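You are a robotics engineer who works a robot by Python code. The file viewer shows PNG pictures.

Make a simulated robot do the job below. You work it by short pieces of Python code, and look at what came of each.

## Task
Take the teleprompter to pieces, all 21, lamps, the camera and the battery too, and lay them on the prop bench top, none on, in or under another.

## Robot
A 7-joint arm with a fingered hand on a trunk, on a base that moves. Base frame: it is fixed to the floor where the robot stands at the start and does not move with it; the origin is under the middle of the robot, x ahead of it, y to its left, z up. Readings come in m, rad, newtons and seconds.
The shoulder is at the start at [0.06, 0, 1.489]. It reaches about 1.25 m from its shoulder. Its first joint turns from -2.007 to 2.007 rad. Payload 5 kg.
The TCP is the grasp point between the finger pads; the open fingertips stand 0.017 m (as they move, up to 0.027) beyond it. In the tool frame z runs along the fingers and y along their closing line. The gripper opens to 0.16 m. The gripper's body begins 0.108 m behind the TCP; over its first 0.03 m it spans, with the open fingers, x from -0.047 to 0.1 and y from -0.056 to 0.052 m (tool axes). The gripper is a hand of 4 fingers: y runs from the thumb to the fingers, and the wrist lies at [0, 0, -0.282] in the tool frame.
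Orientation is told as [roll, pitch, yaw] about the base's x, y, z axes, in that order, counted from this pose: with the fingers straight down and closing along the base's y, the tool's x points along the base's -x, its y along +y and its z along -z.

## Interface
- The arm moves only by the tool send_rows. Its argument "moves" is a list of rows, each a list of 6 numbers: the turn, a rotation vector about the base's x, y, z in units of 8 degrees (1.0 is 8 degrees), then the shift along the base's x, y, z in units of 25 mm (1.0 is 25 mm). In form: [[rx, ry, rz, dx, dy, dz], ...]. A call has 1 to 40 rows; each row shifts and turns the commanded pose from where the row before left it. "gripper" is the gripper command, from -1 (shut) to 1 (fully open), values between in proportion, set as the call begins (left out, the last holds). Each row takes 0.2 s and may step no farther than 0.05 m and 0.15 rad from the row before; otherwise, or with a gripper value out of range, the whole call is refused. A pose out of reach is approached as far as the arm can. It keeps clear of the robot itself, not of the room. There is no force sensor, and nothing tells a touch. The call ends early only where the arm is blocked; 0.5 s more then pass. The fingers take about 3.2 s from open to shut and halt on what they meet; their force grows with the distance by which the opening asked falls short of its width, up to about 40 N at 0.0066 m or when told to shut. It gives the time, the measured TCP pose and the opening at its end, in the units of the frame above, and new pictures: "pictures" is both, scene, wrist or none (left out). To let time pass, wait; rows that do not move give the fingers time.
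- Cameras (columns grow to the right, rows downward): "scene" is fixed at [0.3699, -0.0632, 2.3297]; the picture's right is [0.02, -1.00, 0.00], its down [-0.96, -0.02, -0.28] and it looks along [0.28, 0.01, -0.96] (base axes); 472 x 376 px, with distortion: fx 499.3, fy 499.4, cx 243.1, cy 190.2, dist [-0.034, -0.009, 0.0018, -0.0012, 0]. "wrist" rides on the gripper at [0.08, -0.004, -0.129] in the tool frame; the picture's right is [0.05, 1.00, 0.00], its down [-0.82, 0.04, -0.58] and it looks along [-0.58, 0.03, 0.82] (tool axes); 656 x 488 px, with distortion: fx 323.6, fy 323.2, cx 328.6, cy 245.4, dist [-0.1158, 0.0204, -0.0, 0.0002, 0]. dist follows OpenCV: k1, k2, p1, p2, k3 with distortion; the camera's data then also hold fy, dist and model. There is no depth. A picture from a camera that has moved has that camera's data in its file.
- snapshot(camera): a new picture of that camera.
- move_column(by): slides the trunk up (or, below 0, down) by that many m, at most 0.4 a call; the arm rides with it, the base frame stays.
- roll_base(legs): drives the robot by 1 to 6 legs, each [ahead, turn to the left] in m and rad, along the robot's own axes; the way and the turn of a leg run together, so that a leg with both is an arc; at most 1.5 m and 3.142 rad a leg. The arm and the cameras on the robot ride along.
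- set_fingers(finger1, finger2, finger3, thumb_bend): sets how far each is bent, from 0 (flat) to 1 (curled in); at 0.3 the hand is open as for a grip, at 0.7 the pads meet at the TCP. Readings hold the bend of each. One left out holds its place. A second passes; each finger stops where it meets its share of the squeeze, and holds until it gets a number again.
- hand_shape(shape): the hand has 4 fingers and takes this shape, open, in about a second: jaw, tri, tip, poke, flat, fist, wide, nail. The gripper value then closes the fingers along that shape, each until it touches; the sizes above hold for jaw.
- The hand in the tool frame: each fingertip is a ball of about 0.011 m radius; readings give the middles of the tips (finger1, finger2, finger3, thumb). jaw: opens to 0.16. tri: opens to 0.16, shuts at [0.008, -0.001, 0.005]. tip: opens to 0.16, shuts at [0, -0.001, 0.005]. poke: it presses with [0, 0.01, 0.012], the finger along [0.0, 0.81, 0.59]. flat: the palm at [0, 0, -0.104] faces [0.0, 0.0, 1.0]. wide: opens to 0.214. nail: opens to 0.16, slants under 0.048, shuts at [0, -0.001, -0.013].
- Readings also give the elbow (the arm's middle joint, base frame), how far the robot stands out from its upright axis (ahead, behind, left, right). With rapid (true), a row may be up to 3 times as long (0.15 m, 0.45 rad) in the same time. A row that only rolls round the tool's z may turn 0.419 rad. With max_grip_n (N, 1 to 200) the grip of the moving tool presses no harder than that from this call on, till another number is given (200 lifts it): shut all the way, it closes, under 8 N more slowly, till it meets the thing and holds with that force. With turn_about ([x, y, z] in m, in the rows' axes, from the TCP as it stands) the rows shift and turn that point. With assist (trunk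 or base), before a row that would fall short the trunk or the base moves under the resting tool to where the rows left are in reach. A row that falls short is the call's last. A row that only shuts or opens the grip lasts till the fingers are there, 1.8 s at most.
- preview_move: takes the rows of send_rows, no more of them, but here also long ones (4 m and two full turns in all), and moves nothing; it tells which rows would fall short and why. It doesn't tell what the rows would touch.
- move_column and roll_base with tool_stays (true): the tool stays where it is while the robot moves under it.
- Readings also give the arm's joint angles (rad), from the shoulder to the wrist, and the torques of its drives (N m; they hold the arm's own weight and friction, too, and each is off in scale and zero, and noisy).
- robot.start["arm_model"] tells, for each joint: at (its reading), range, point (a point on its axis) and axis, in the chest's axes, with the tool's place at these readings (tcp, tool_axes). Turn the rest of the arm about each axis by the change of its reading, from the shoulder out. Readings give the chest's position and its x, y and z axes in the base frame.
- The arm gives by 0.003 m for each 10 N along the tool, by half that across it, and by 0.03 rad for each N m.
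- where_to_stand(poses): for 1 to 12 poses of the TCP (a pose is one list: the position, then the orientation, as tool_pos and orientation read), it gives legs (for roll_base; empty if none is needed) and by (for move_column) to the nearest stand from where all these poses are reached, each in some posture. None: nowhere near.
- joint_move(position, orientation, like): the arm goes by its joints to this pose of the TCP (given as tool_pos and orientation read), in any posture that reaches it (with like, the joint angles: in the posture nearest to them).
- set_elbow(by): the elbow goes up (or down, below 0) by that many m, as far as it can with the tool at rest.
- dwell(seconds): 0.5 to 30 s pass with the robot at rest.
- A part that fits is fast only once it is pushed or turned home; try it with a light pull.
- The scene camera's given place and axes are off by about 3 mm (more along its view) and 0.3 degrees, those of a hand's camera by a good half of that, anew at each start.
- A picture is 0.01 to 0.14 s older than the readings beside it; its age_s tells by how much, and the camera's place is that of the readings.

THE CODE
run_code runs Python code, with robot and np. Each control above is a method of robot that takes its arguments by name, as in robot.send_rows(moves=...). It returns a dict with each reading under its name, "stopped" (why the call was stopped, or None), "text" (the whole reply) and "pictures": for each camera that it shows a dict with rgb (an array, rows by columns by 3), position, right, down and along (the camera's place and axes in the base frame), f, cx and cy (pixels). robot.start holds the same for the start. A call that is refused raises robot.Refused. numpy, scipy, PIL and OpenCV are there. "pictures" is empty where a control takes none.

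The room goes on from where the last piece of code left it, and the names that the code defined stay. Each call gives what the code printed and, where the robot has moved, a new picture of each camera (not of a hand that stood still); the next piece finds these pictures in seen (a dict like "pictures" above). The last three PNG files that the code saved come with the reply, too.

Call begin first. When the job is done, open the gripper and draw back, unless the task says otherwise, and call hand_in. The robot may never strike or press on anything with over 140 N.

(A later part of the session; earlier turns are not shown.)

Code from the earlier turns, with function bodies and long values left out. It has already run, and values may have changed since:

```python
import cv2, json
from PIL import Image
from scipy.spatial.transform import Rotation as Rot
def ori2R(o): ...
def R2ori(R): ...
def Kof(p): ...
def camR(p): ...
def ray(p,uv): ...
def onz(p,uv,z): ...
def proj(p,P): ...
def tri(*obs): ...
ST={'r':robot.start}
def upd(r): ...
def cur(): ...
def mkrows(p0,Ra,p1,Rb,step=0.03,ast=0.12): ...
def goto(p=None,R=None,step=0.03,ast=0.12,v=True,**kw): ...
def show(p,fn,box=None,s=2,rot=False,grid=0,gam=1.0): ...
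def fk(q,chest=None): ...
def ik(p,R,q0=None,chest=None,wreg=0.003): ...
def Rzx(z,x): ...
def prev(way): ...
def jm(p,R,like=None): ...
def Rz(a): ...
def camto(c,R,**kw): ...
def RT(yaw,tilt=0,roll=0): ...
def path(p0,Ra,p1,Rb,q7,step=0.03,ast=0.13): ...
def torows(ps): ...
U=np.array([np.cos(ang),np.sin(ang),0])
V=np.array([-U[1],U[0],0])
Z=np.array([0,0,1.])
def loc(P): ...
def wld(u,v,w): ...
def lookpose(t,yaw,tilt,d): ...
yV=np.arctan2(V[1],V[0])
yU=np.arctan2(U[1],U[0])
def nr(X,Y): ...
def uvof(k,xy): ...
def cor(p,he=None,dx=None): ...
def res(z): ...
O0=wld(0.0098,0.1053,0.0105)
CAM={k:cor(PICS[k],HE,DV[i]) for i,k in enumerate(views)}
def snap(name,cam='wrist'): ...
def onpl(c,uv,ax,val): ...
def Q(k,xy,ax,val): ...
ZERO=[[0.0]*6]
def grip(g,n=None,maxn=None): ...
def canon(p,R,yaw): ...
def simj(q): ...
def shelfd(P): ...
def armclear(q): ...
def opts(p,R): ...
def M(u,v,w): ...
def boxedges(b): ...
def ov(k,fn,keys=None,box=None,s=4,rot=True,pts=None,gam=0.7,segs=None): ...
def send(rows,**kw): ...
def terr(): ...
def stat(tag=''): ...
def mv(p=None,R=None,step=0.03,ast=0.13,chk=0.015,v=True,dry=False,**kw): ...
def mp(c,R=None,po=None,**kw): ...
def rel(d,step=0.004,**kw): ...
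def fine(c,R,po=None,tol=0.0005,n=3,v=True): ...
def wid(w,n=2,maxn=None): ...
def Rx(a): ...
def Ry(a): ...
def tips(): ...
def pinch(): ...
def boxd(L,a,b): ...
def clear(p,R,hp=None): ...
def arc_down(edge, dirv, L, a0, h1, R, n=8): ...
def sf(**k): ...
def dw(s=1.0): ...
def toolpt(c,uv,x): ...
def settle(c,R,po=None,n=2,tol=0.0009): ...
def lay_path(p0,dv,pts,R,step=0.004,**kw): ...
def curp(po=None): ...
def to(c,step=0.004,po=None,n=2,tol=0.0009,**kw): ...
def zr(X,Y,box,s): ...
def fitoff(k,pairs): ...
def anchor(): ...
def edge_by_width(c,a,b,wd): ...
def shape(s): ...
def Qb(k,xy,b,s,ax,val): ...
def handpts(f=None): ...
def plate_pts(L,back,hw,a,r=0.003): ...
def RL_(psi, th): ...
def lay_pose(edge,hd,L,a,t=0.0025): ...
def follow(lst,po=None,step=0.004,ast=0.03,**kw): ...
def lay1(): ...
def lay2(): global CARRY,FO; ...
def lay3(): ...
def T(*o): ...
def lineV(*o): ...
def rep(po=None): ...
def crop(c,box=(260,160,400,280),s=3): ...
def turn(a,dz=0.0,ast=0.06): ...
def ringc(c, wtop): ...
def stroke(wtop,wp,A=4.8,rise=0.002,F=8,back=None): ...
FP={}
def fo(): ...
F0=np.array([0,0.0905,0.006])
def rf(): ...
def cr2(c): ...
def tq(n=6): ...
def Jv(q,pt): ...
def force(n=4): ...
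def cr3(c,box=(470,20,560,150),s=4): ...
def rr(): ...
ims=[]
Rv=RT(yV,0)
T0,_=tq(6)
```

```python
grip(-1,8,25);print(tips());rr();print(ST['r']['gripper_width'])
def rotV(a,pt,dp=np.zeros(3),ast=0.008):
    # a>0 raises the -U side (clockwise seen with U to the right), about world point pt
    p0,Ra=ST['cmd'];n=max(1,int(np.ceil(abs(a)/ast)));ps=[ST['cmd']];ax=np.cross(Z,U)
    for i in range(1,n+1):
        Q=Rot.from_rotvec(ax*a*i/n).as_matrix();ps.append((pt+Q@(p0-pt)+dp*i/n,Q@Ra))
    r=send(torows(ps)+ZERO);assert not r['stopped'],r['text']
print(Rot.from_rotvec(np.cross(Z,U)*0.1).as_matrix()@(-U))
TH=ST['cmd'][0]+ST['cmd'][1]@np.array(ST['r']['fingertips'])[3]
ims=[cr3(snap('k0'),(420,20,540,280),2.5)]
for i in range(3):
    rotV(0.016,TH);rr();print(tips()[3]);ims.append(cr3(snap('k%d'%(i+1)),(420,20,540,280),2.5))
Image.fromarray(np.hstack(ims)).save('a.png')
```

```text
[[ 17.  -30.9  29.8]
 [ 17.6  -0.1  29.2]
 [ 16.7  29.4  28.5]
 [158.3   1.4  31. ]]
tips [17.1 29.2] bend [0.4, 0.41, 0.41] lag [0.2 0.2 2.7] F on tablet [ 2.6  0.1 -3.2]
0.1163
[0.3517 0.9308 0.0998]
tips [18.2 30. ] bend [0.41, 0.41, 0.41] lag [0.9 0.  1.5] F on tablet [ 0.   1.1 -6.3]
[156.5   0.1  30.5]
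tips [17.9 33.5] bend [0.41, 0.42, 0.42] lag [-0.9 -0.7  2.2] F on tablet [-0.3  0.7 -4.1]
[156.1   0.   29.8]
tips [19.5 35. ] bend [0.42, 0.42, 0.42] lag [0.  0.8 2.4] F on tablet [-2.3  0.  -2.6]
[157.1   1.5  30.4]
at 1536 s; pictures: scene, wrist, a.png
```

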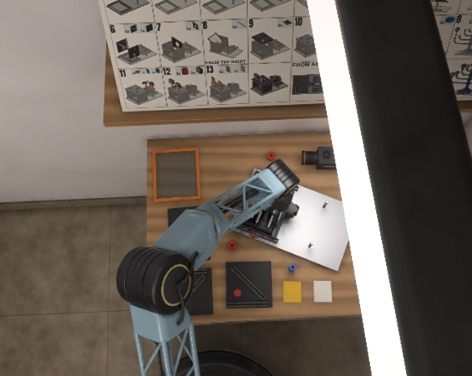

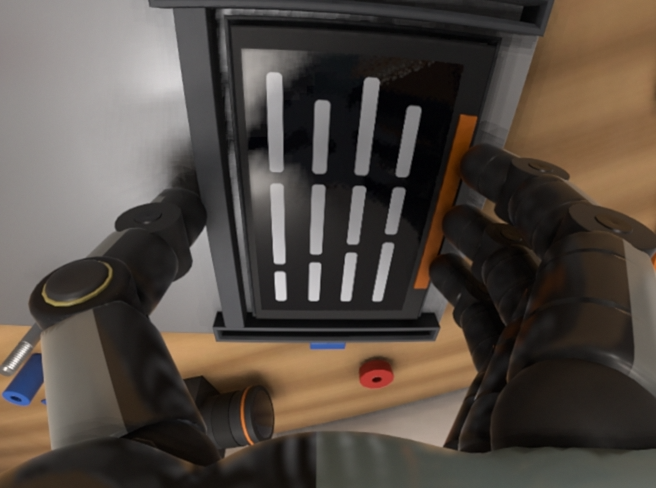

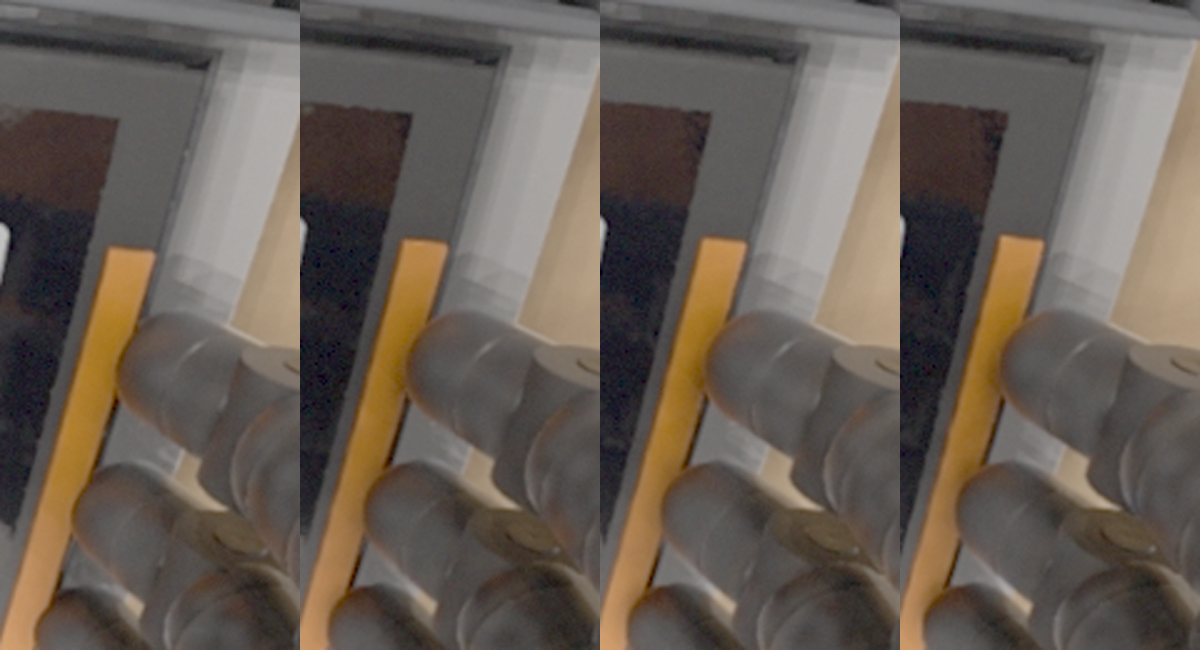

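```python
wid(0.14,6,25);rel(Z*0.07,step=0.012,v=False);anchor()
mp(M(40,0,110),RL_(yU,1.15))
ims=[]
for b in(0.7,0.8,0.9):
    robot.set_fingers(finger1=b,finger2=b,finger3=b,thumb_bend=0.3);dw(3.0);r=ST['r'];FP[b]=np.array(r['fingertips'])
    print(b,r['bend'],np.round(FP[b]*1000,1).tolist())
    c=snap('b%d'%round(b*100));show(c,'%s.png'%'abc'[len(ims)],box=(240,110,560,340),s=3.5,gam=0.45,grid=20);ims.append(0)
```

```text
pinch [ 0.7777 -0.0926  0.8912] loc [ 37.   -1.3 110.7] err [-1.8 -1.3  1.1] [-0.006  0.004  0.   ] w 0.1396 q [-0.41  1.02 -1.02  1.5   0.46  1.09 -1.64] t 1543.1
0.7 [0.7, 0.7, 0.7, 0.3] [[29.8, 11.2, 6.5], [0.1, 10.5, 6.2], [-30.2, 10.7, 5.8], [0.2, -96.0, 2.1]]
0.8 [0.8, 0.8, 0.8, 0.29] [[29.9, -8.9, -9.4], [-0.7, -8.9, -9.1], [-30.2, -9.1, -10.1], [1.0, -94.9, 3.1]]
0.9 [0.9, 0.9, 0.9, 0.22] [[29.8, -20.3, -30.3], [0.3, -22.1, -30.6], [-29.7, -21.2, -30.9], [-0.1, -92.8, 3.7]]
at 1556 s; pictures: scene, wrist, a.png, b.png, c.png
```

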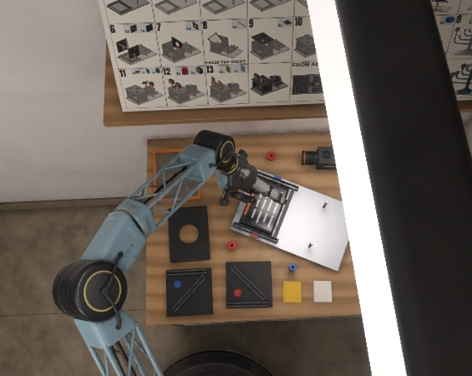

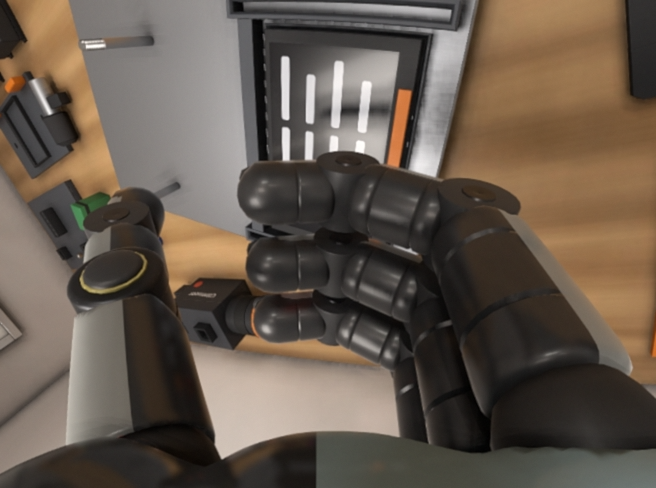

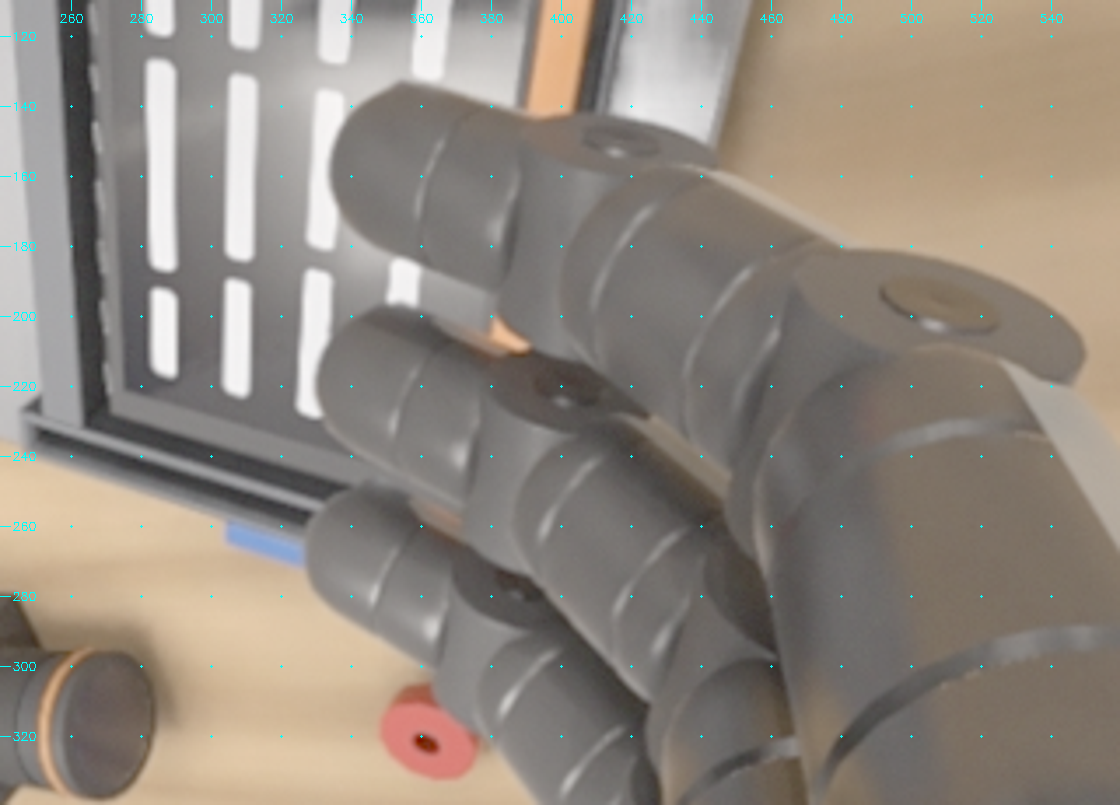

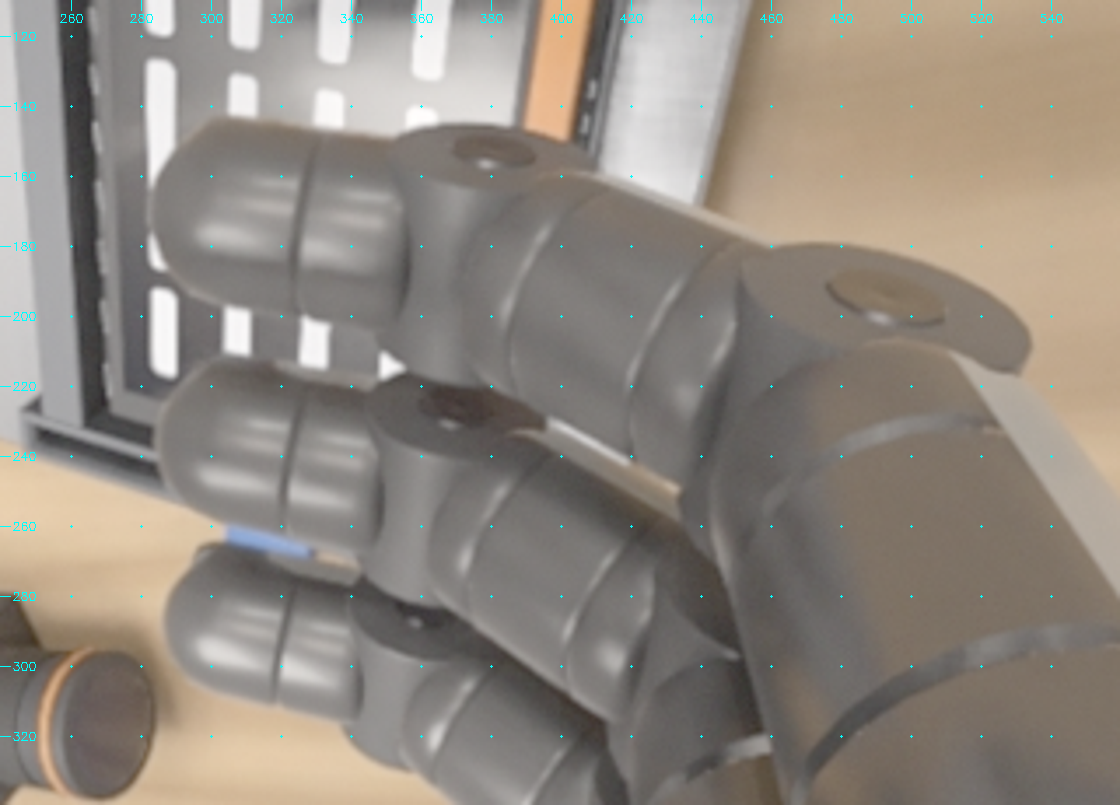

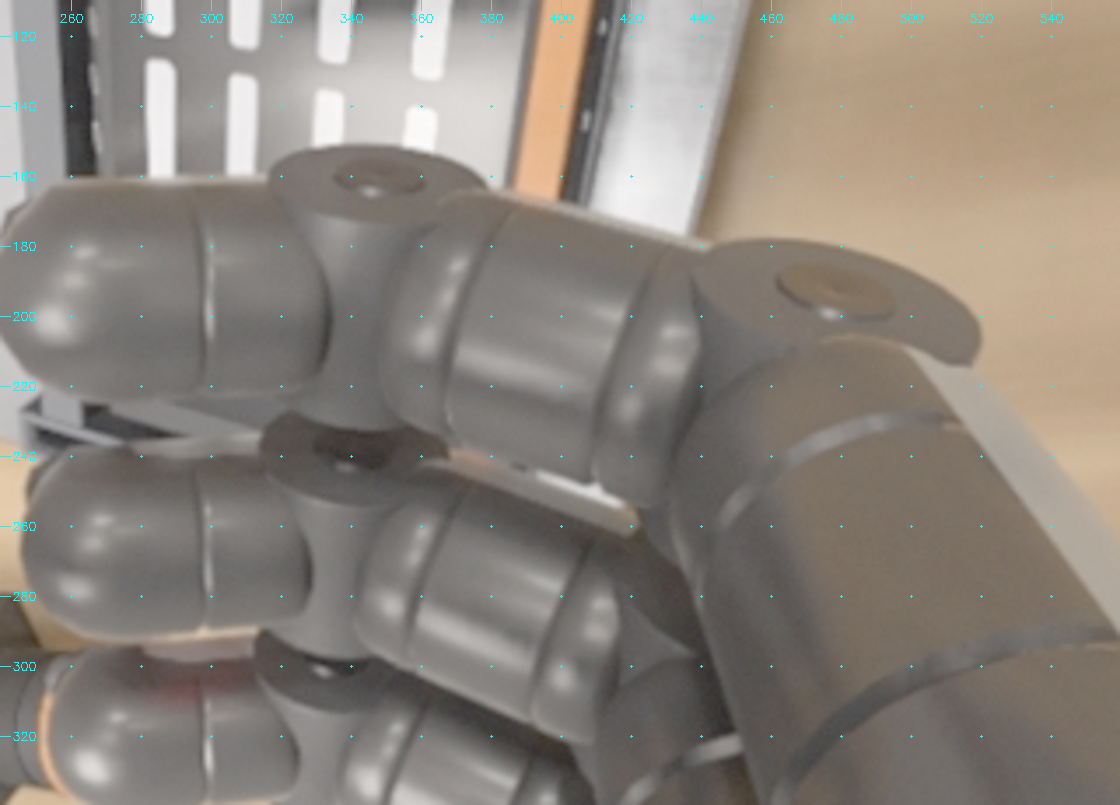

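```python
def tool_pt(c,uv,x):
    o,d=ray(c,uv);p,R=c['tp'],c['tR'];o=R.T@(o-p);d=R.T@d;return o+d*(x-o[0])/d[0]
for k,b,h1,h2,m1 in(('b70',0.7,(417.5,150),(402,219),(509,196)),('b80',0.8,(381,152.5),(369,224.5),(493,194.5)),('b90',0.9,(348,160),(339,237),(479,192.5))):
    for h in(0.011,0.013):
        a=tool_pt(CAM[k],h1,0.03+h);a2=tool_pt(CAM[k],h2,h);t=FP[b][:3].mean(0);m=tool_pt(CAM[k],m1,0.03+h+0.001)
        print(b,h,np.round(a[1:]*1000,1),np.round(a2[1:]*1000,1),'mid',np.round(m[1:]*1000,1),'alpha',np.round(np.degrees([np.arctan2(q[1]-t[1],t[2]-q[2]) for q in(a,a2)]),1),'len',np.round([np.linalg.norm((q-t)[1:])*1000 for q in(a,a2)],1))
print(np.round(tool_pt(CAM['b80'],(296,268),-0.03+0.005)*1000,1),np.round(tool_pt(CAM['b90'],(247,249),0.003)*1000,1),np.round(tool_pt(CAM['b90'],(241,174),0.033)*1000,1))
```

```text
0.7 0.011 [ 31.2 -12.4] [ 30.7 -11.8] mid [ 48.7 -49.4] alpha [47.7 47.9] len [27.6 26.8]
0.7 0.013 [ 29.4 -18.6] [ 29.7 -15.3] mid [ 45.9 -53.7] alpha [36.9 41.4] len [30.9 28.6]
0.8 0.011 [ 16.9 -17.7] [ 16.2 -17.4] mid [ 44.1 -49.1] alpha [72.4 72.6] len [27.1 26.4]
0.8 0.013 [ 15.8 -23.6] [ 15.6 -20.7] mid [ 41.5 -53.4] alpha [60.4 65.6] len [28.5 27. ]
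0.9 0.011 [  4.8 -26.9] [  3.9 -27.3] mid [ 40.2 -48.4] alpha [98.1 97.4] len [26.3 25.3]
0.9 0.013 [  4.4 -32.3] [  3.7 -30.3] mid [ 37.8 -52.8] alpha [86.2 90.6] len [25.7 24.9]
[-25.  -14.6  -3.1] [  3.  -31.6 -26.5] [ 33.  -31.6 -23.3]
at 1556 s; pictures: none, as the robot has not moved
```

```python
robot.set_fingers(finger1=0.8,finger2=0.8,finger3=0.8,thumb_bend=0.2);dw(3.0);print(ST['r']['fingertips'])
F8=np.array([0,-0.009,-0.0095]);Rt=RL_(yU,1.09)
mp(M(4,0,60),Rt,po=F8,step=0.015,chk=0.005)
to(M(4,0,36),po=F8,step=0.005);to(M(4,0,29),po=F8,step=0.002,n=1);print(tips());T0,_=tq(8)
ims=[]
for i in range(6):
    rel(U*(0.003 if i<2 else 0.002),step=0.001,v=False);rr()
```

```text
[[0.0296, -0.0086, -0.0102], [-0.0001, -0.0095, -0.0099], [-0.0299, -0.0093, -0.0099], [0.0004, -0.1075, -0.0032]]
 pinch [ 0.775  -0.1023  0.8604] loc [47.1 -0.5 79.9] err [-1.  -0.8  0.4] [-0.007  0.002  0.005] w 0.0877 q [-0.44  1.14 -0.99  1.44  0.47  1.07 -1.55] t 1561.6
to pinch [ 0.7748 -0.1049  0.8356] loc [49.5  0.3 55.1] err [-1.  -1.4 -0.8] [-0.007  0.004  0.005] w 0.0877 q [-0.44  1.17 -0.98  1.44  0.5   1.04 -1.55] t 1564.0
to pinch [ 0.7763 -0.1032  0.8291] loc [47.4  1.1 48.6] err [-2.9 -0.8 -0.5] [-0.007  0.004  0.005] w 0.0877 q [-0.44  1.18 -0.97  1.44  0.5   1.04 -1.55] t 1565.5
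[[  2.8 -28.7  29.8]
 [  3.6   1.   29.8]
 [  3.3  30.8  29.5]
 [ 93.7   1.3  68.8]]
tips [ 7.8 28.7] bend [0.8, 0.8, 0.8] lag [-1.3 -1.3 -1.5] F on tablet [-0.4 -0.3  0.2]
tips [ 9.7 29. ] bend [0.8, 0.8, 0.8] lag [-2.4 -1.5 -1.2] F on tablet [-0.3  0.3  0.2]
tips [12.2 29. ] bend [0.8, 0.8, 0.8] lag [-1.9 -1.1 -1.2] F on tablet [ 0.2 -0.2 -0.2]
tips [12.7 28.8] bend [0.8, 0.8, 0.8] lag [-3.3 -2.2 -1. ] F on tablet [ 6.7 -0.  -0.2]
tips [11.8 28.5] bend [0.8, 0.8, 0.8] lag [-5.5 -1.  -1.1] F on tablet [ 9.1  0.6 -1.2]
tips [11.7 29.5] bend [0.79, 0.8, 0.79] lag [-6.4 -0.9  0.4] F on tablet [10.7  0.3 -2.6]
at 1587 s; pictures: scene, wrist
```

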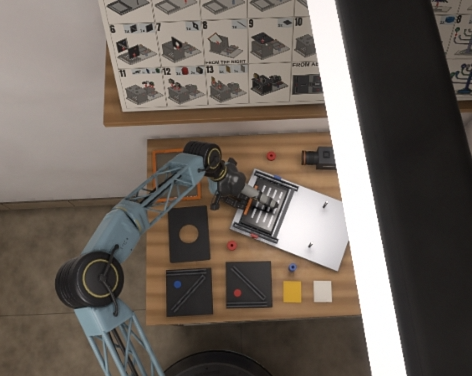

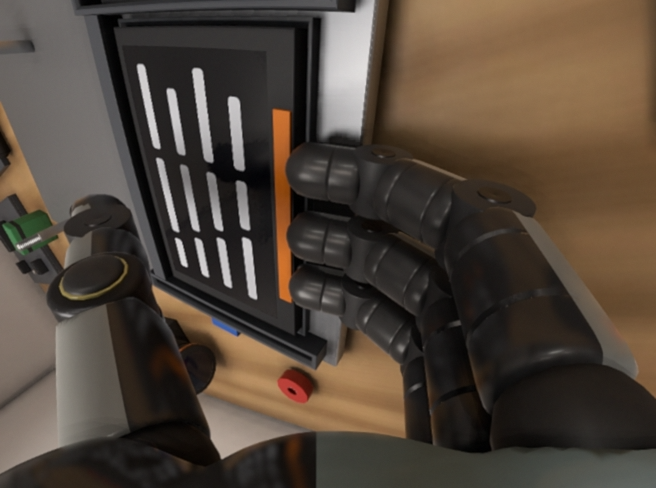

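```python
def cr4(c): return cr3(c,(250,5,350,205),4)
ims=[cr4(snap('k0'))]
for i in range(2):
    rel(Z*0.002,step=0.001,v=False);rr();ims.append(cr4(snap('k%d'%(i+1))))
Image.fromarray(np.hstack(ims)).save('a.png')
```

```text
tips [12.2 30.1] bend [0.79, 0.79, 0.79] lag [-6.6 -1.5 -0. ] F on tablet [13.2 -1.2 -2.1]
tips [13.3 33.8] bend [0.8, 0.79, 0.81] lag [-6.6 -2.5 -0.8] F on tablet [10.4  1.2 -0.5]
at 1593 s; pictures: scene, wrist, a.png
```

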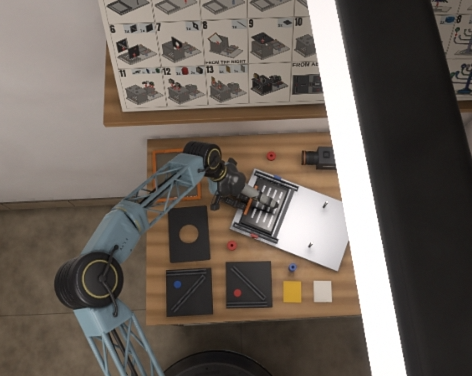

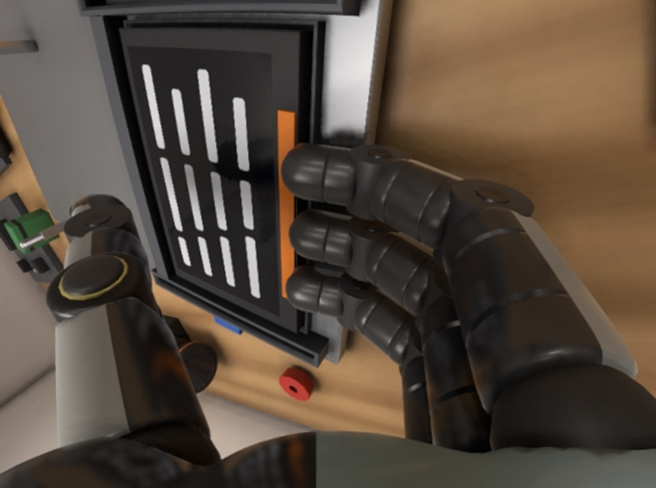

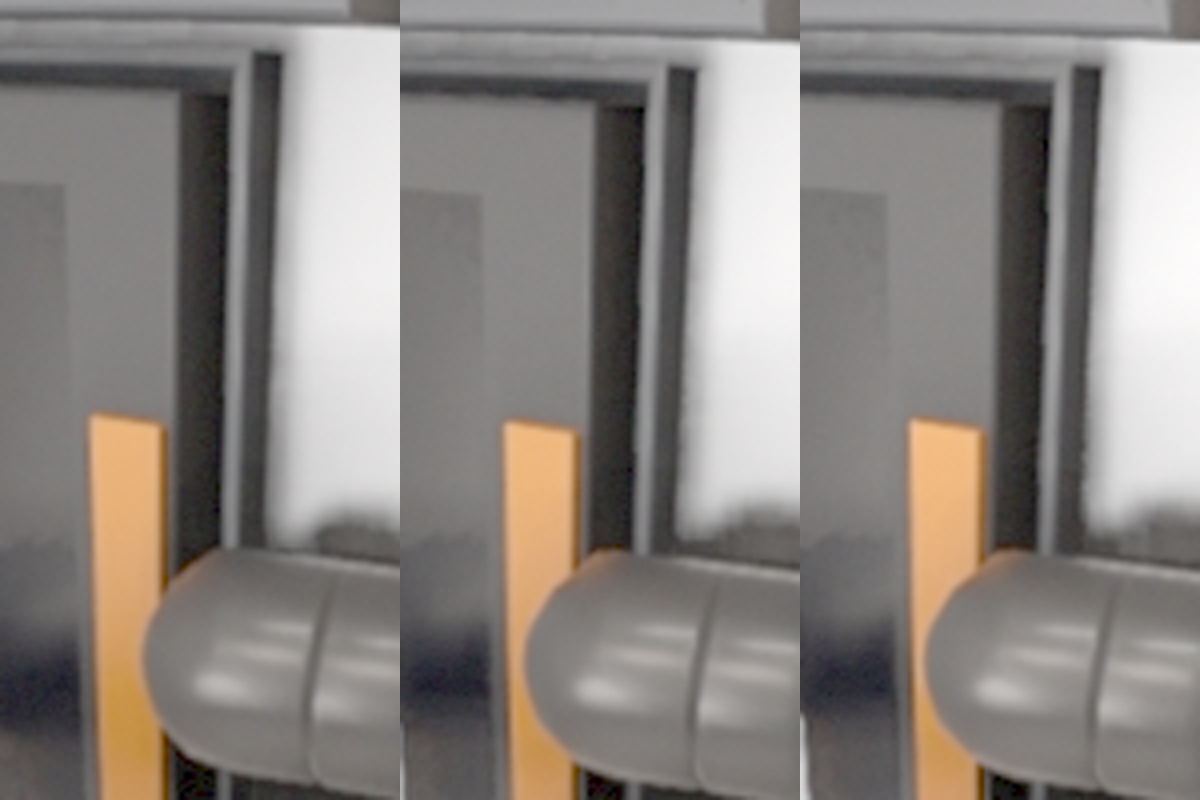

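```python
def ray2(k,uv):
    c,d=ray(CAM[k],uv);c=loc(c)*1000;d=loc(O0+d);return c,d
def atw(k,uv,w): c,d=ray2(k,uv);return c+d*(w-c[2])/d[2]
def atu(k,uv,u): c,d=ray2(k,uv);return c+d*(u-c[0])/d[0]
px=lambda X,Y:(250+(X+0.5)/4-0.5,5+(Y+0.5)/4-0.5)
print('cam',ray2('k0',(300,50))[0],ray2('tb2',(300,50))[0])
b=atw('k0',px(276,300),14);print('rim bottom',b)
t=atu('k0',px(244,300),b[0]);print('rim top outer',t)
i_=atw('k0',px(227,300),t[2]);print('rim top inner',i_)
for w_ in(22,23,24,25,26): print('tab edge if w',w_,atw('k0',px(176,300),w_)[0],' top view rel',atw('tb2',(524.5,62),w_)[0]-atw('tb2',(528.5,62),t[2])[0]+b[0])
print('base edge',atw('k0',(379,60),14))
print(tips())
show(CAM['k2'],'a.png',box=(260,120,400,340),s=4.5,gam=0.4,grid=20)
```

```text
cam [-45.7808 -78.348  132.8783] [ 97.2751 -77.8718 165.8847]
rim bottom [ 19.1808 -61.3249  14.    ]
rim top outer [ 19.1808 -61.8624  20.1524]
rim top inner [ 21.0013 -61.6798  20.1524]
tab edge if w 22 25.427221764441505  top view rel 21.86804130344435
tab edge if w 23 24.785003983459113  top view rel 22.39542512265806
tab edge if w 24 24.142786202476735  top view rel 22.92280894187177
tab edge if w 25 23.500568421494357  top view rel 23.450192761085482
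tab edge if w 26 22.858350640511965  top view rel 23.977576580299193
base edge [ -4.2375 -70.4341  14.    ]
[[ 13.8 -30.9  35.1]
 [ 12.2  -0.3  30.8]
 [ 12.8  29.6  34.1]
 [104.   -0.2  72.5]]
at 1593 s; pictures: a.png
```

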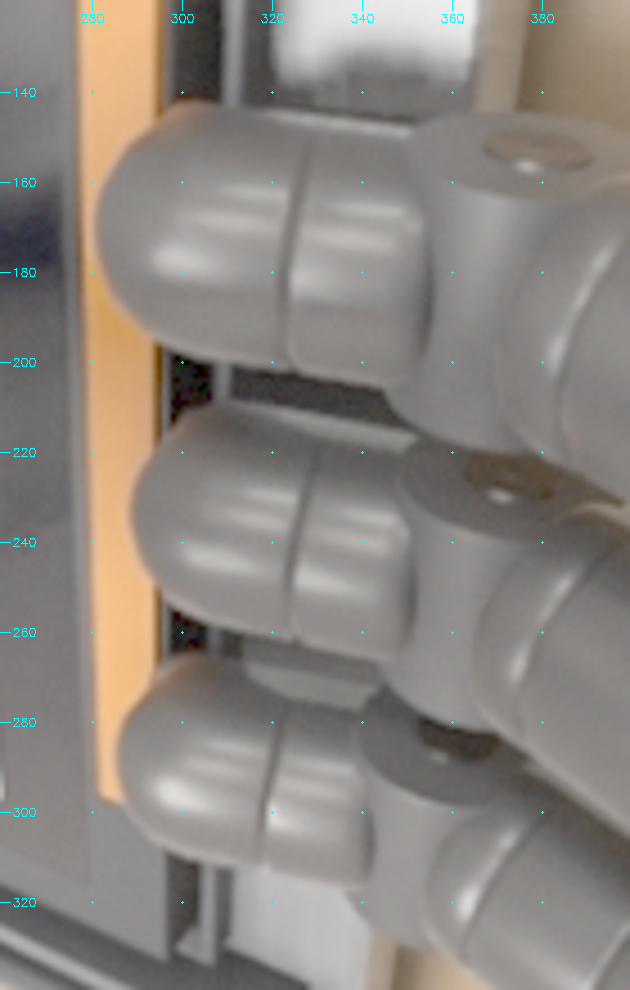

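```python
rel(-U*0.012,step=0.002,v=False);rel(Z*0.06,step=0.012,v=False);anchor()
robot.set_fingers(finger1=0.3,finger2=0.3,finger3=0.3,thumb_bend=0.03);dw(4.0);print(ST['r']['fingertips'])
Rt=RL_(yU,1.52)
mp(M(30,0,70),Rt,po=F0,step=0.015,chk=0.005)
to(M(30,0,41),po=F0,step=0.005);T0,_=tq(8)
for i in range(8):
    rel(-Z*0.0015,v=False);f=force(3);print(np.round(tips()[:3].mean(0),1),f)
    if f[2]<-7:break
```

```text
[[0.0298, 0.09, 0.0062], [0.0, 0.0899, 0.006], [-0.0298, 0.0912, 0.0059], [0.0002, -0.1127, -0.0071]]
 pinch [ 0.7472 -0.1818  0.8601] loc [131.3   1.7  79.6] err [ 1.3  1.7 -2.1] [-0.003 -0.005  0.01 ] w 0.1897 q [-0.11  0.88 -0.81  1.62  0.68  0.96 -1.99] t 1604.4
to pinch [ 0.7463 -0.1797  0.8344] loc [129.7   0.1  53.9] err [-0.4  1.  -0.6] [-0.006 -0.005  0.01 ] w 0.1897 q [-0.1   0.9  -0.79  1.62  0.7   0.92 -2.  ] t 1607.7
[30.4  0.1 40.2] [ 0.5 -0.1  1.1]
[30.1 -0.6 38.6] [ 0.1  0.3 -0.7]
[29.  -0.5 37.8] [ 0.1  0.1 -1. ]
[29.6  0.4 36.7] [-0.2  0.3 -2.9]
[27.6  1.  36.4] [-1.2  0.1 -4.9]
[27.6  1.  36.1] [-0.3 -0.4 -4.2]
[26.1  0.8 36.4] [ 1.3 -0.3 -7.3]
at 1626 s; pictures: scene, wrist
```

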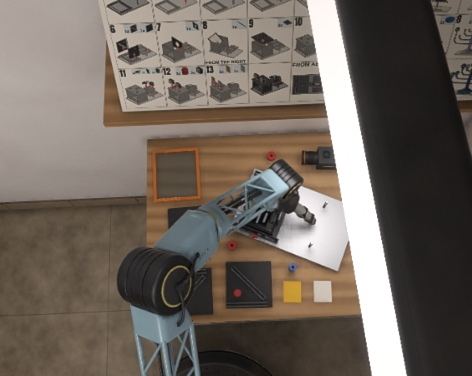

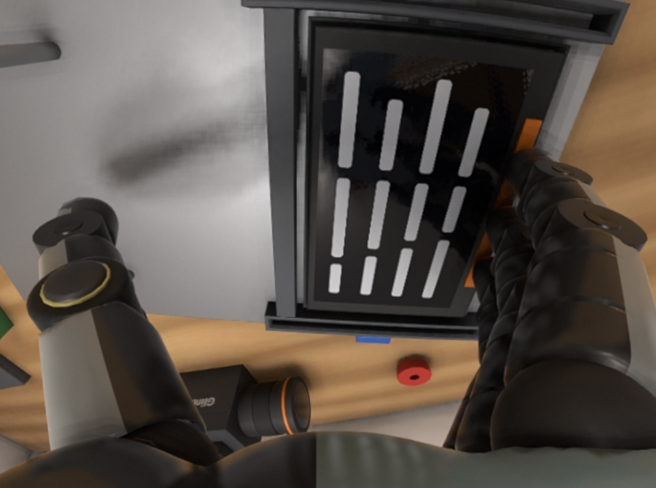

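```python
rel(U*0.003,v=False)
for s_ in(1,1,1,-1,-1,-1,-1,-1):
    rel(V*0.004*s_,step=0.002,v=False);f=force(3);print(np.round(tips()[:3].mean(0),1),f)
```

```text
[30.7  3.3 36.9] [ 0.6  0.8 -4.4]
[28.5  6.1 36.7] [ 1.1  2.2 -4.2]
[32.6 10.3 34.7] [ 1.2  2.6 -7.4]
[33.4  8.  35.8] [ 1.6 -2.5 -7.3]
[35.9  5.  35.7] [-1.5 -2.4 -8.7]
[36.3  2.4 34.7] [-1.6 -3.5 -9. ]
[30.8 -3.1 35.2] [ 4.6 -0.6 -4.6]
[30.5 -6.3 37.4] [-1.  -2.5 -5.6]
at 1646 s; pictures: scene, wrist
```

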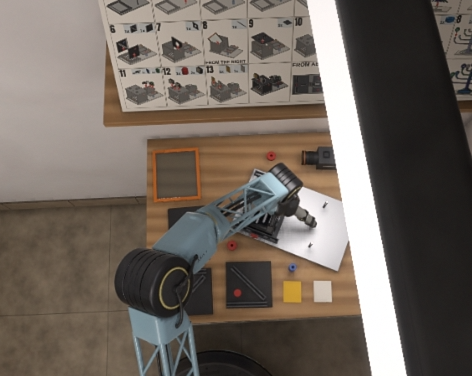

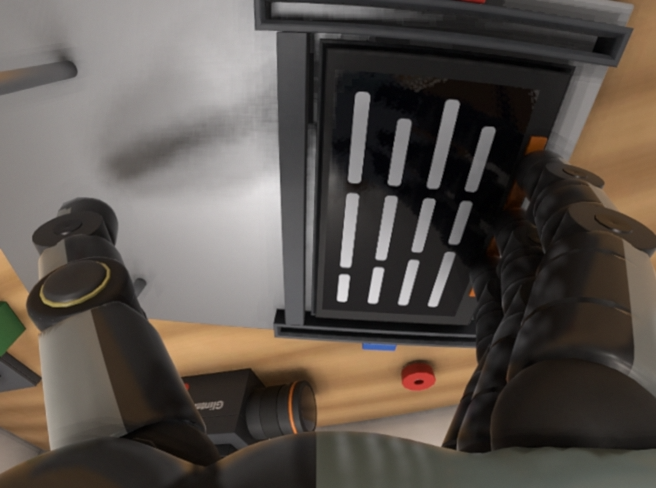

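```python
rel(Z*0.025,step=0.005,v=False);anchor()
robot.set_fingers(finger1=0.17,finger2=0.17,finger3=0.17,thumb_bend=0.0);dw(3.0);print(ST['r']['fingertips']);F2=fo()
to(M(42,0,41),po=F2,step=0.005);print(tips());T0,_=tq(8)
for i in range(10):
    rel(-Z*0.0015,v=False);f=force(3);print(np.round(tips()[:3].mean(0),1),f)
    if f[2]<-7:break
for s_ in(1,1,1,1,-1,-1,-1,-1,-1):
    rel(V*0.004*s_,step=0.002,v=False);f=force(3);print(np.round(tips()[:3].mean(0),1),f)
```

```text
[[0.0298, 0.1066, -0.0018], [-0.0007, 0.1058, -0.0007], [-0.0298, 0.1074, -0.0018], [0.0001, -0.1119, -0.0076]]
to pinch [ 0.7398 -0.1998  0.8292] loc [150.7   1.1  48.7] err [-1.2 -0.2 -0.6] [-0.001 -0.     0.004] w 0.2063 q [-0.05  0.91 -0.78  1.64  0.71  0.9  -2.05] t 1654.4
[[ 42.8 -29.5  40.9]
 [ 43.6   1.   39.8]
 [ 41.8  30.1  40.8]
 [260.6   1.2  57.8]]
[42.6 -0.1 39.3] [-0.3 -0.7  0.1]
[41.8  1.1 37.3] [-0.2 -0.4  0.7]
[43.9 -1.5 36.3] [ 0.2 -0.1  0.7]
[41.  -1.9 36.1] [ 0.3 -0.2  0.7]
[40.5  0.  36.4] [-0.3  0.2 -2.3]
[39.6 -1.2 35.2] [-0.4  0.  -2.8]
[40.5  0.7 35.7] [-0.6  0.6 -5.2]
[41.2  0.1 34.1] [ 1.1 -0.6 -5.5]
[42.1 -0.3 33.8] [ 0.4  0.8 -6.9]
[41.   0.7 33.5] [ 2.  -0.3 -6.8]
[38.8  0.4 35.2] [ 4.5  2.9 -8.2]
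[40.1  3.7 34.5] [ 0.8  5.4 -8.8]
[40.6  7.5 36.3] [  0.7   5.9 -10.6]
[40.9 11.6 35.8] [ 2.   5.7 -9.3]
[38.9 11.3 36.2] [-2.2 -0.1 -5.4]
[37.8  9.9 35.6] [-0.6 -2.7 -5.8]
[34.8  5.2 35.6] [-1.9 -3.2 -7.3]
[36.3  1.8 36.3] [-1.4 -3.6 -6.6]
[36.1 -1.8 36.6] [-0.2 -4.6 -4.5]
at 1701 s; pictures: scene, wrist
```

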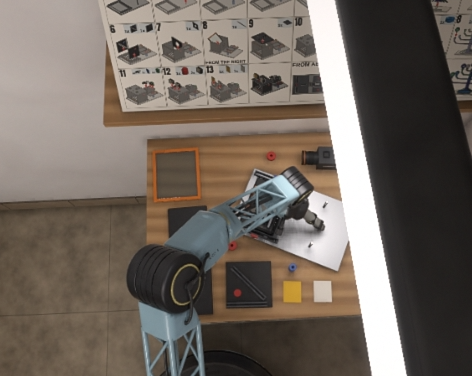

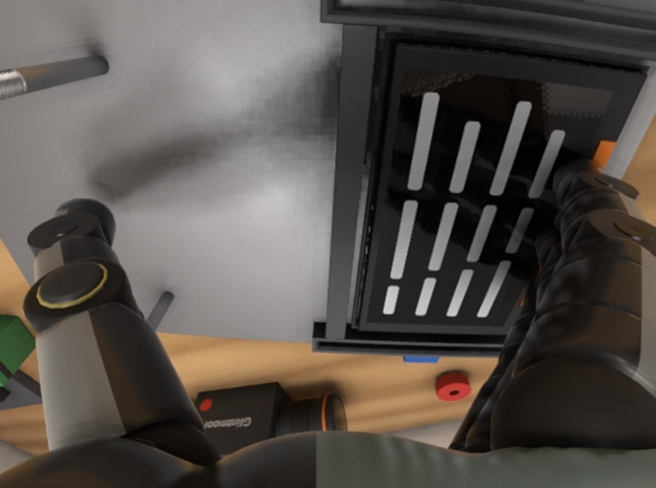

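```python
rel(Z*0.03,step=0.005,v=False);anchor()
robot.set_fingers(finger1=0.3,finger2=0.3,finger3=0.3,thumb_bend=0.03);dw(3.0)
Rt=RL_(yU,1.55)
mp(M(9,0,55),Rt,po=F0,step=0.012,chk=0.005)
to(M(9,0,36),po=F0,step=0.005);T0,_=tq(8);print(tips())
def st(n=3):
    f=force(n);print('tips',np.round(tips()[:3].mean(0),1),'bend',ST['r']['bend'],'F',f);return f
for i in range(12):
    rel(-Z*0.002,v=False);f=st()
    if f[2]<-5:break
for i in range(10):
    rel(U*0.002-Z*(0.0015 if f[2]>-8 else 0),v=False);f=st()
    if f[0]>11:break
snap('e0');Image.fromarray(cr3(CAM['e0'],(440,20,600,280),4)).save('a.png')
```

```text
pinch [ 0.7553 -0.1605  0.8439] loc [108.5   1.7  63.4] err [ 0.5  1.8 -0.3] [-0.003 -0.003  0.005] w 0.1899 q [-0.11  0.89 -0.78  1.62  0.71  0.94 -1.98] t 1708.7
to pinch [ 0.7529 -0.1585  0.8248] loc [107.4  -1.2  44.3] err [ 0.2 -1.1 -1.3] [-0.003 -0.003  0.005] w 0.1899 q [-0.1   0.9  -0.76  1.63  0.72  0.91 -1.99] t 1710.7
[[  7.8 -31.4  36.3]
 [  8.   -2.1  35.2]
 [  9.1  27.9  35.3]
 [209.7  -0.4  53.8]]
tips [ 8.8 -1.6 34.3] bend [0.3, 0.3, 0.3, 0.05] F [-0.1  0.  -0.7]
tips [ 9.2 -1.1 31.4] bend [0.3, 0.3, 0.3, 0.05] F [ 0.4  0.2 -0.5]
tips [ 8.6 -2.4 28.5] bend [0.3, 0.3, 0.3, 0.05] F [ 0.1  0.1 -1.1]
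tips [ 9.6 -0.4 26.6] bend [0.3, 0.3, 0.3, 0.05] F [-0.1  0.4 -0.4]
tips [ 9.9 -1.1 25.9] bend [0.3, 0.3, 0.3, 0.05] F [ 0.  -0.1 -0.1]
tips [ 9.1 -0.5 24.2] bend [0.3, 0.29, 0.29, 0.05] F [-0.1 -0.2 -2.5]
tips [10.4 -1.  23.5] bend [0.29, 0.3, 0.3, 0.05] F [ 0.5  0.4 -4.8]
tips [ 9.5 -0.3 22.8] bend [0.3, 0.3, 0.31, 0.05] F [ 0.8 -0.1 -4.5]
tips [ 7.3  0.8 23. ] bend [0.29, 0.3, 0.3, 0.05] F [-0.5 -0.3 -7.3]
tips [ 8.   0.2 21.9] bend [0.29, 0.3, 0.3, 0.05] F [-2.3  0.  -9.6]
tips [10.7 -1.1 22.6] bend [0.29, 0.29, 0.29, 0.05] F [  1.9   0.2 -10.8]
tips [ 9.5 -1.2 23.2] bend [0.31, 0.3, 0.3, 0.05] F [  6.3   1.1 -11.7]
tips [12.5 -0.3 22.9] bend [0.28, 0.29, 0.29, 0.05] F [ 6.1 -0.  -9.1]
tips [11.7 -0.2 24.5] bend [0.28, 0.27, 0.28, 0.05] F [  8.6   0.5 -10.5]
tips [12.2 -0.1 24. ] bend [0.26, 0.26, 0.27, 0.05] F [ 6.2  1.1 -9.1]
tips [12.3 -1.2 23.8] bend [0.26, 0.25, 0.26, 0.05] F [ 8.2  0.2 -7.7]
tips [12.2  0.  24.4] bend [0.25, 0.25, 0.25, 0.05] F [  9.9   0.9 -10. ]
tips [11.9 -0.9 24.8] bend [0.24, 0.24, 0.24, 0.05] F [10.4  1.6 -9.2]
tips [12.4 -0.6 24.5] bend [0.23, 0.24, 0.24, 0.05] F [ 11.9   2.4 -10.1]
at 1754 s; pictures: scene, wrist, a.png
```

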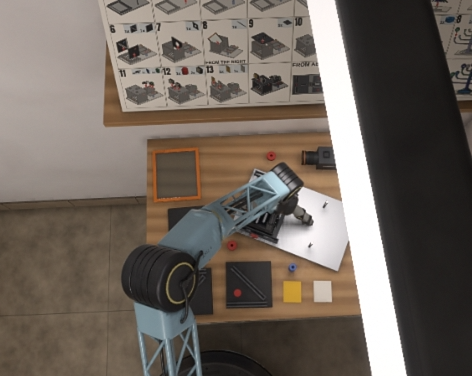

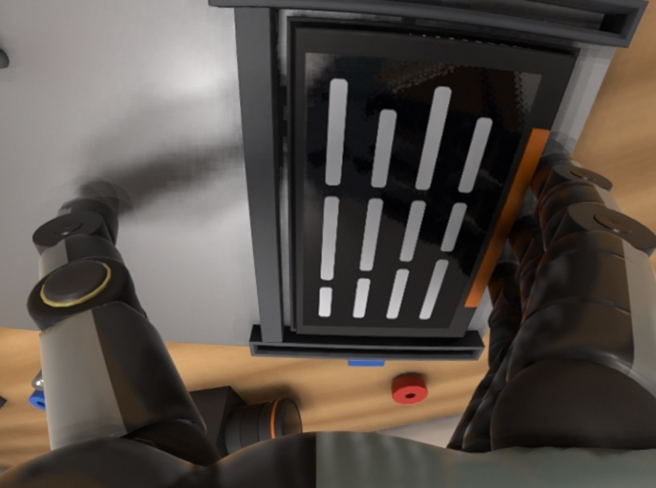

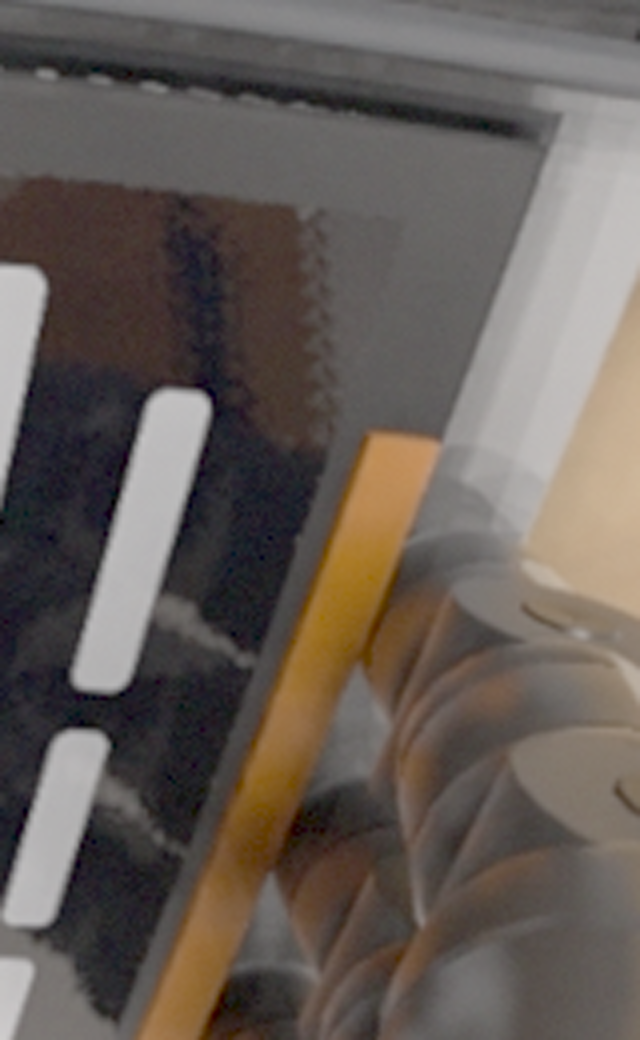

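```python
def cr5(c): return cr3(c,(490,20,610,200),3)
ims=[cr5(CAM['e0'])]
rel(U*0.003,step=0.001,v=False);f=st()
for i in range(7):
    rel(Z*0.0015,step=0.001,v=False);f=st();ims.append(cr5(snap('e%d'%(i+1))))
    if tips()[:3,0].mean()>14.3 or f[2]>-2.5:break
while len(ims)%4:ims.append(ims[0]*0)
Image.fromarray(np.vstack([np.hstack(ims[i:i+4]) for i in range(0,len(ims),4)])).save('a.png')
```

```text
tips [12.8  0.2 25.1] bend [0.22, 0.22, 0.22, 0.05] F [15.6  1.2 -9.5]
tips [12.7  0.4 25.1] bend [0.22, 0.22, 0.22, 0.05] F [ 15.    3.1 -12.3]
tips [12.3 -0.6 24.8] bend [0.22, 0.23, 0.22, 0.05] F [12.4  2.7 -9.8]
tips [16.1 -1.5 28.6] bend [0.23, 0.23, 0.24, 0.05] F [ 9.6  0.4 -8.6]
at 1763 s; pictures: scene, wrist, a.png
```

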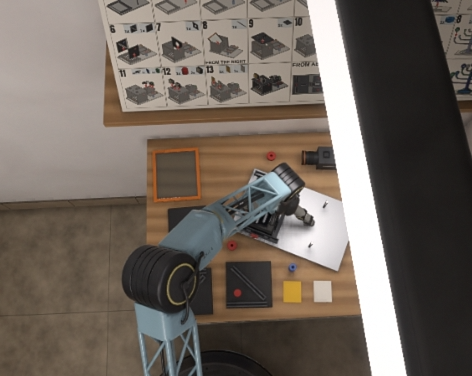

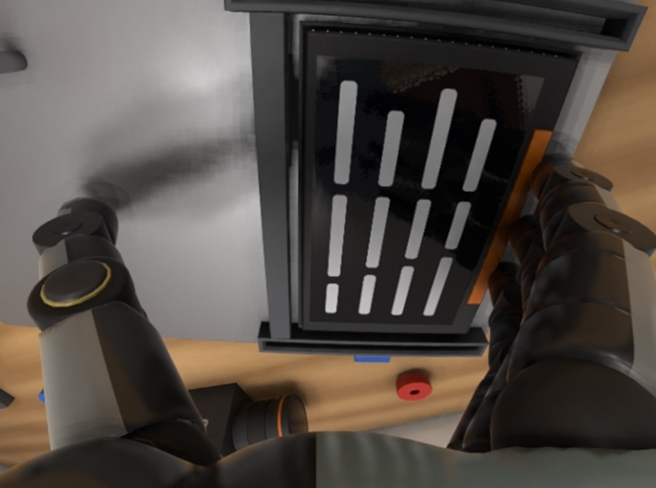

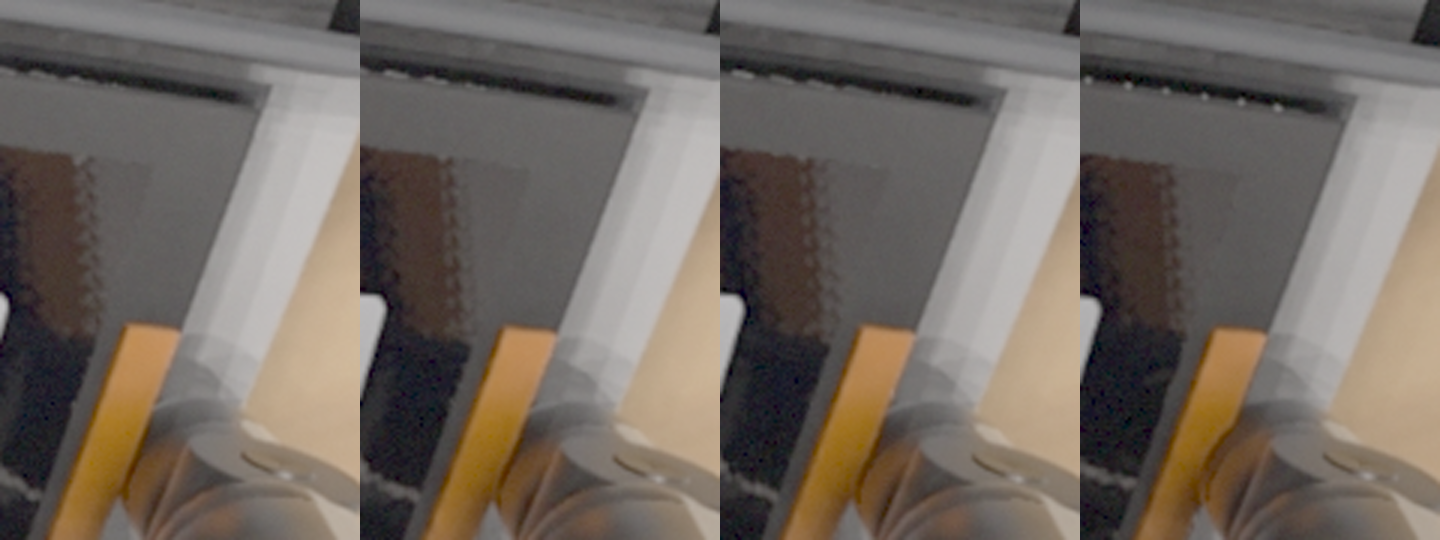

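```python
rel(U*0.005,step=0.001,v=False);f=st()
def ballc(): return ST['cmd'][0]+ST['cmd'][1]@fo()
ims=[cr3(snap('e0'),(440,20,620,220),2)]
for i in range(3):
    rotV(-0.07,ballc(),ast=0.012);f=st();ims.append(cr3(snap('e%d'%(i+1)),(440,20,620,220),2))
Image.fromarray(np.hstack(ims)).save('a.png')
```

```text
tips [17.6 -1.4 27.6] bend [0.22, 0.22, 0.23, 0.05] F [15.4  2.9 -9. ]
tips [18.5 -2.2 29.2] bend [0.22, 0.22, 0.22, 0.05] F [14.4  0.2 -0.2]
tips [17.8 -2.3 28.2] bend [0.22, 0.22, 0.22, 0.05] F [14.4  3.1 -9.7]
tips [17.3 -0.8 28.6] bend [0.22, 0.22, 0.22, 0.05] F [15.1  1.   2.5]
at 1775 s; pictures: scene, wrist, a.png
```

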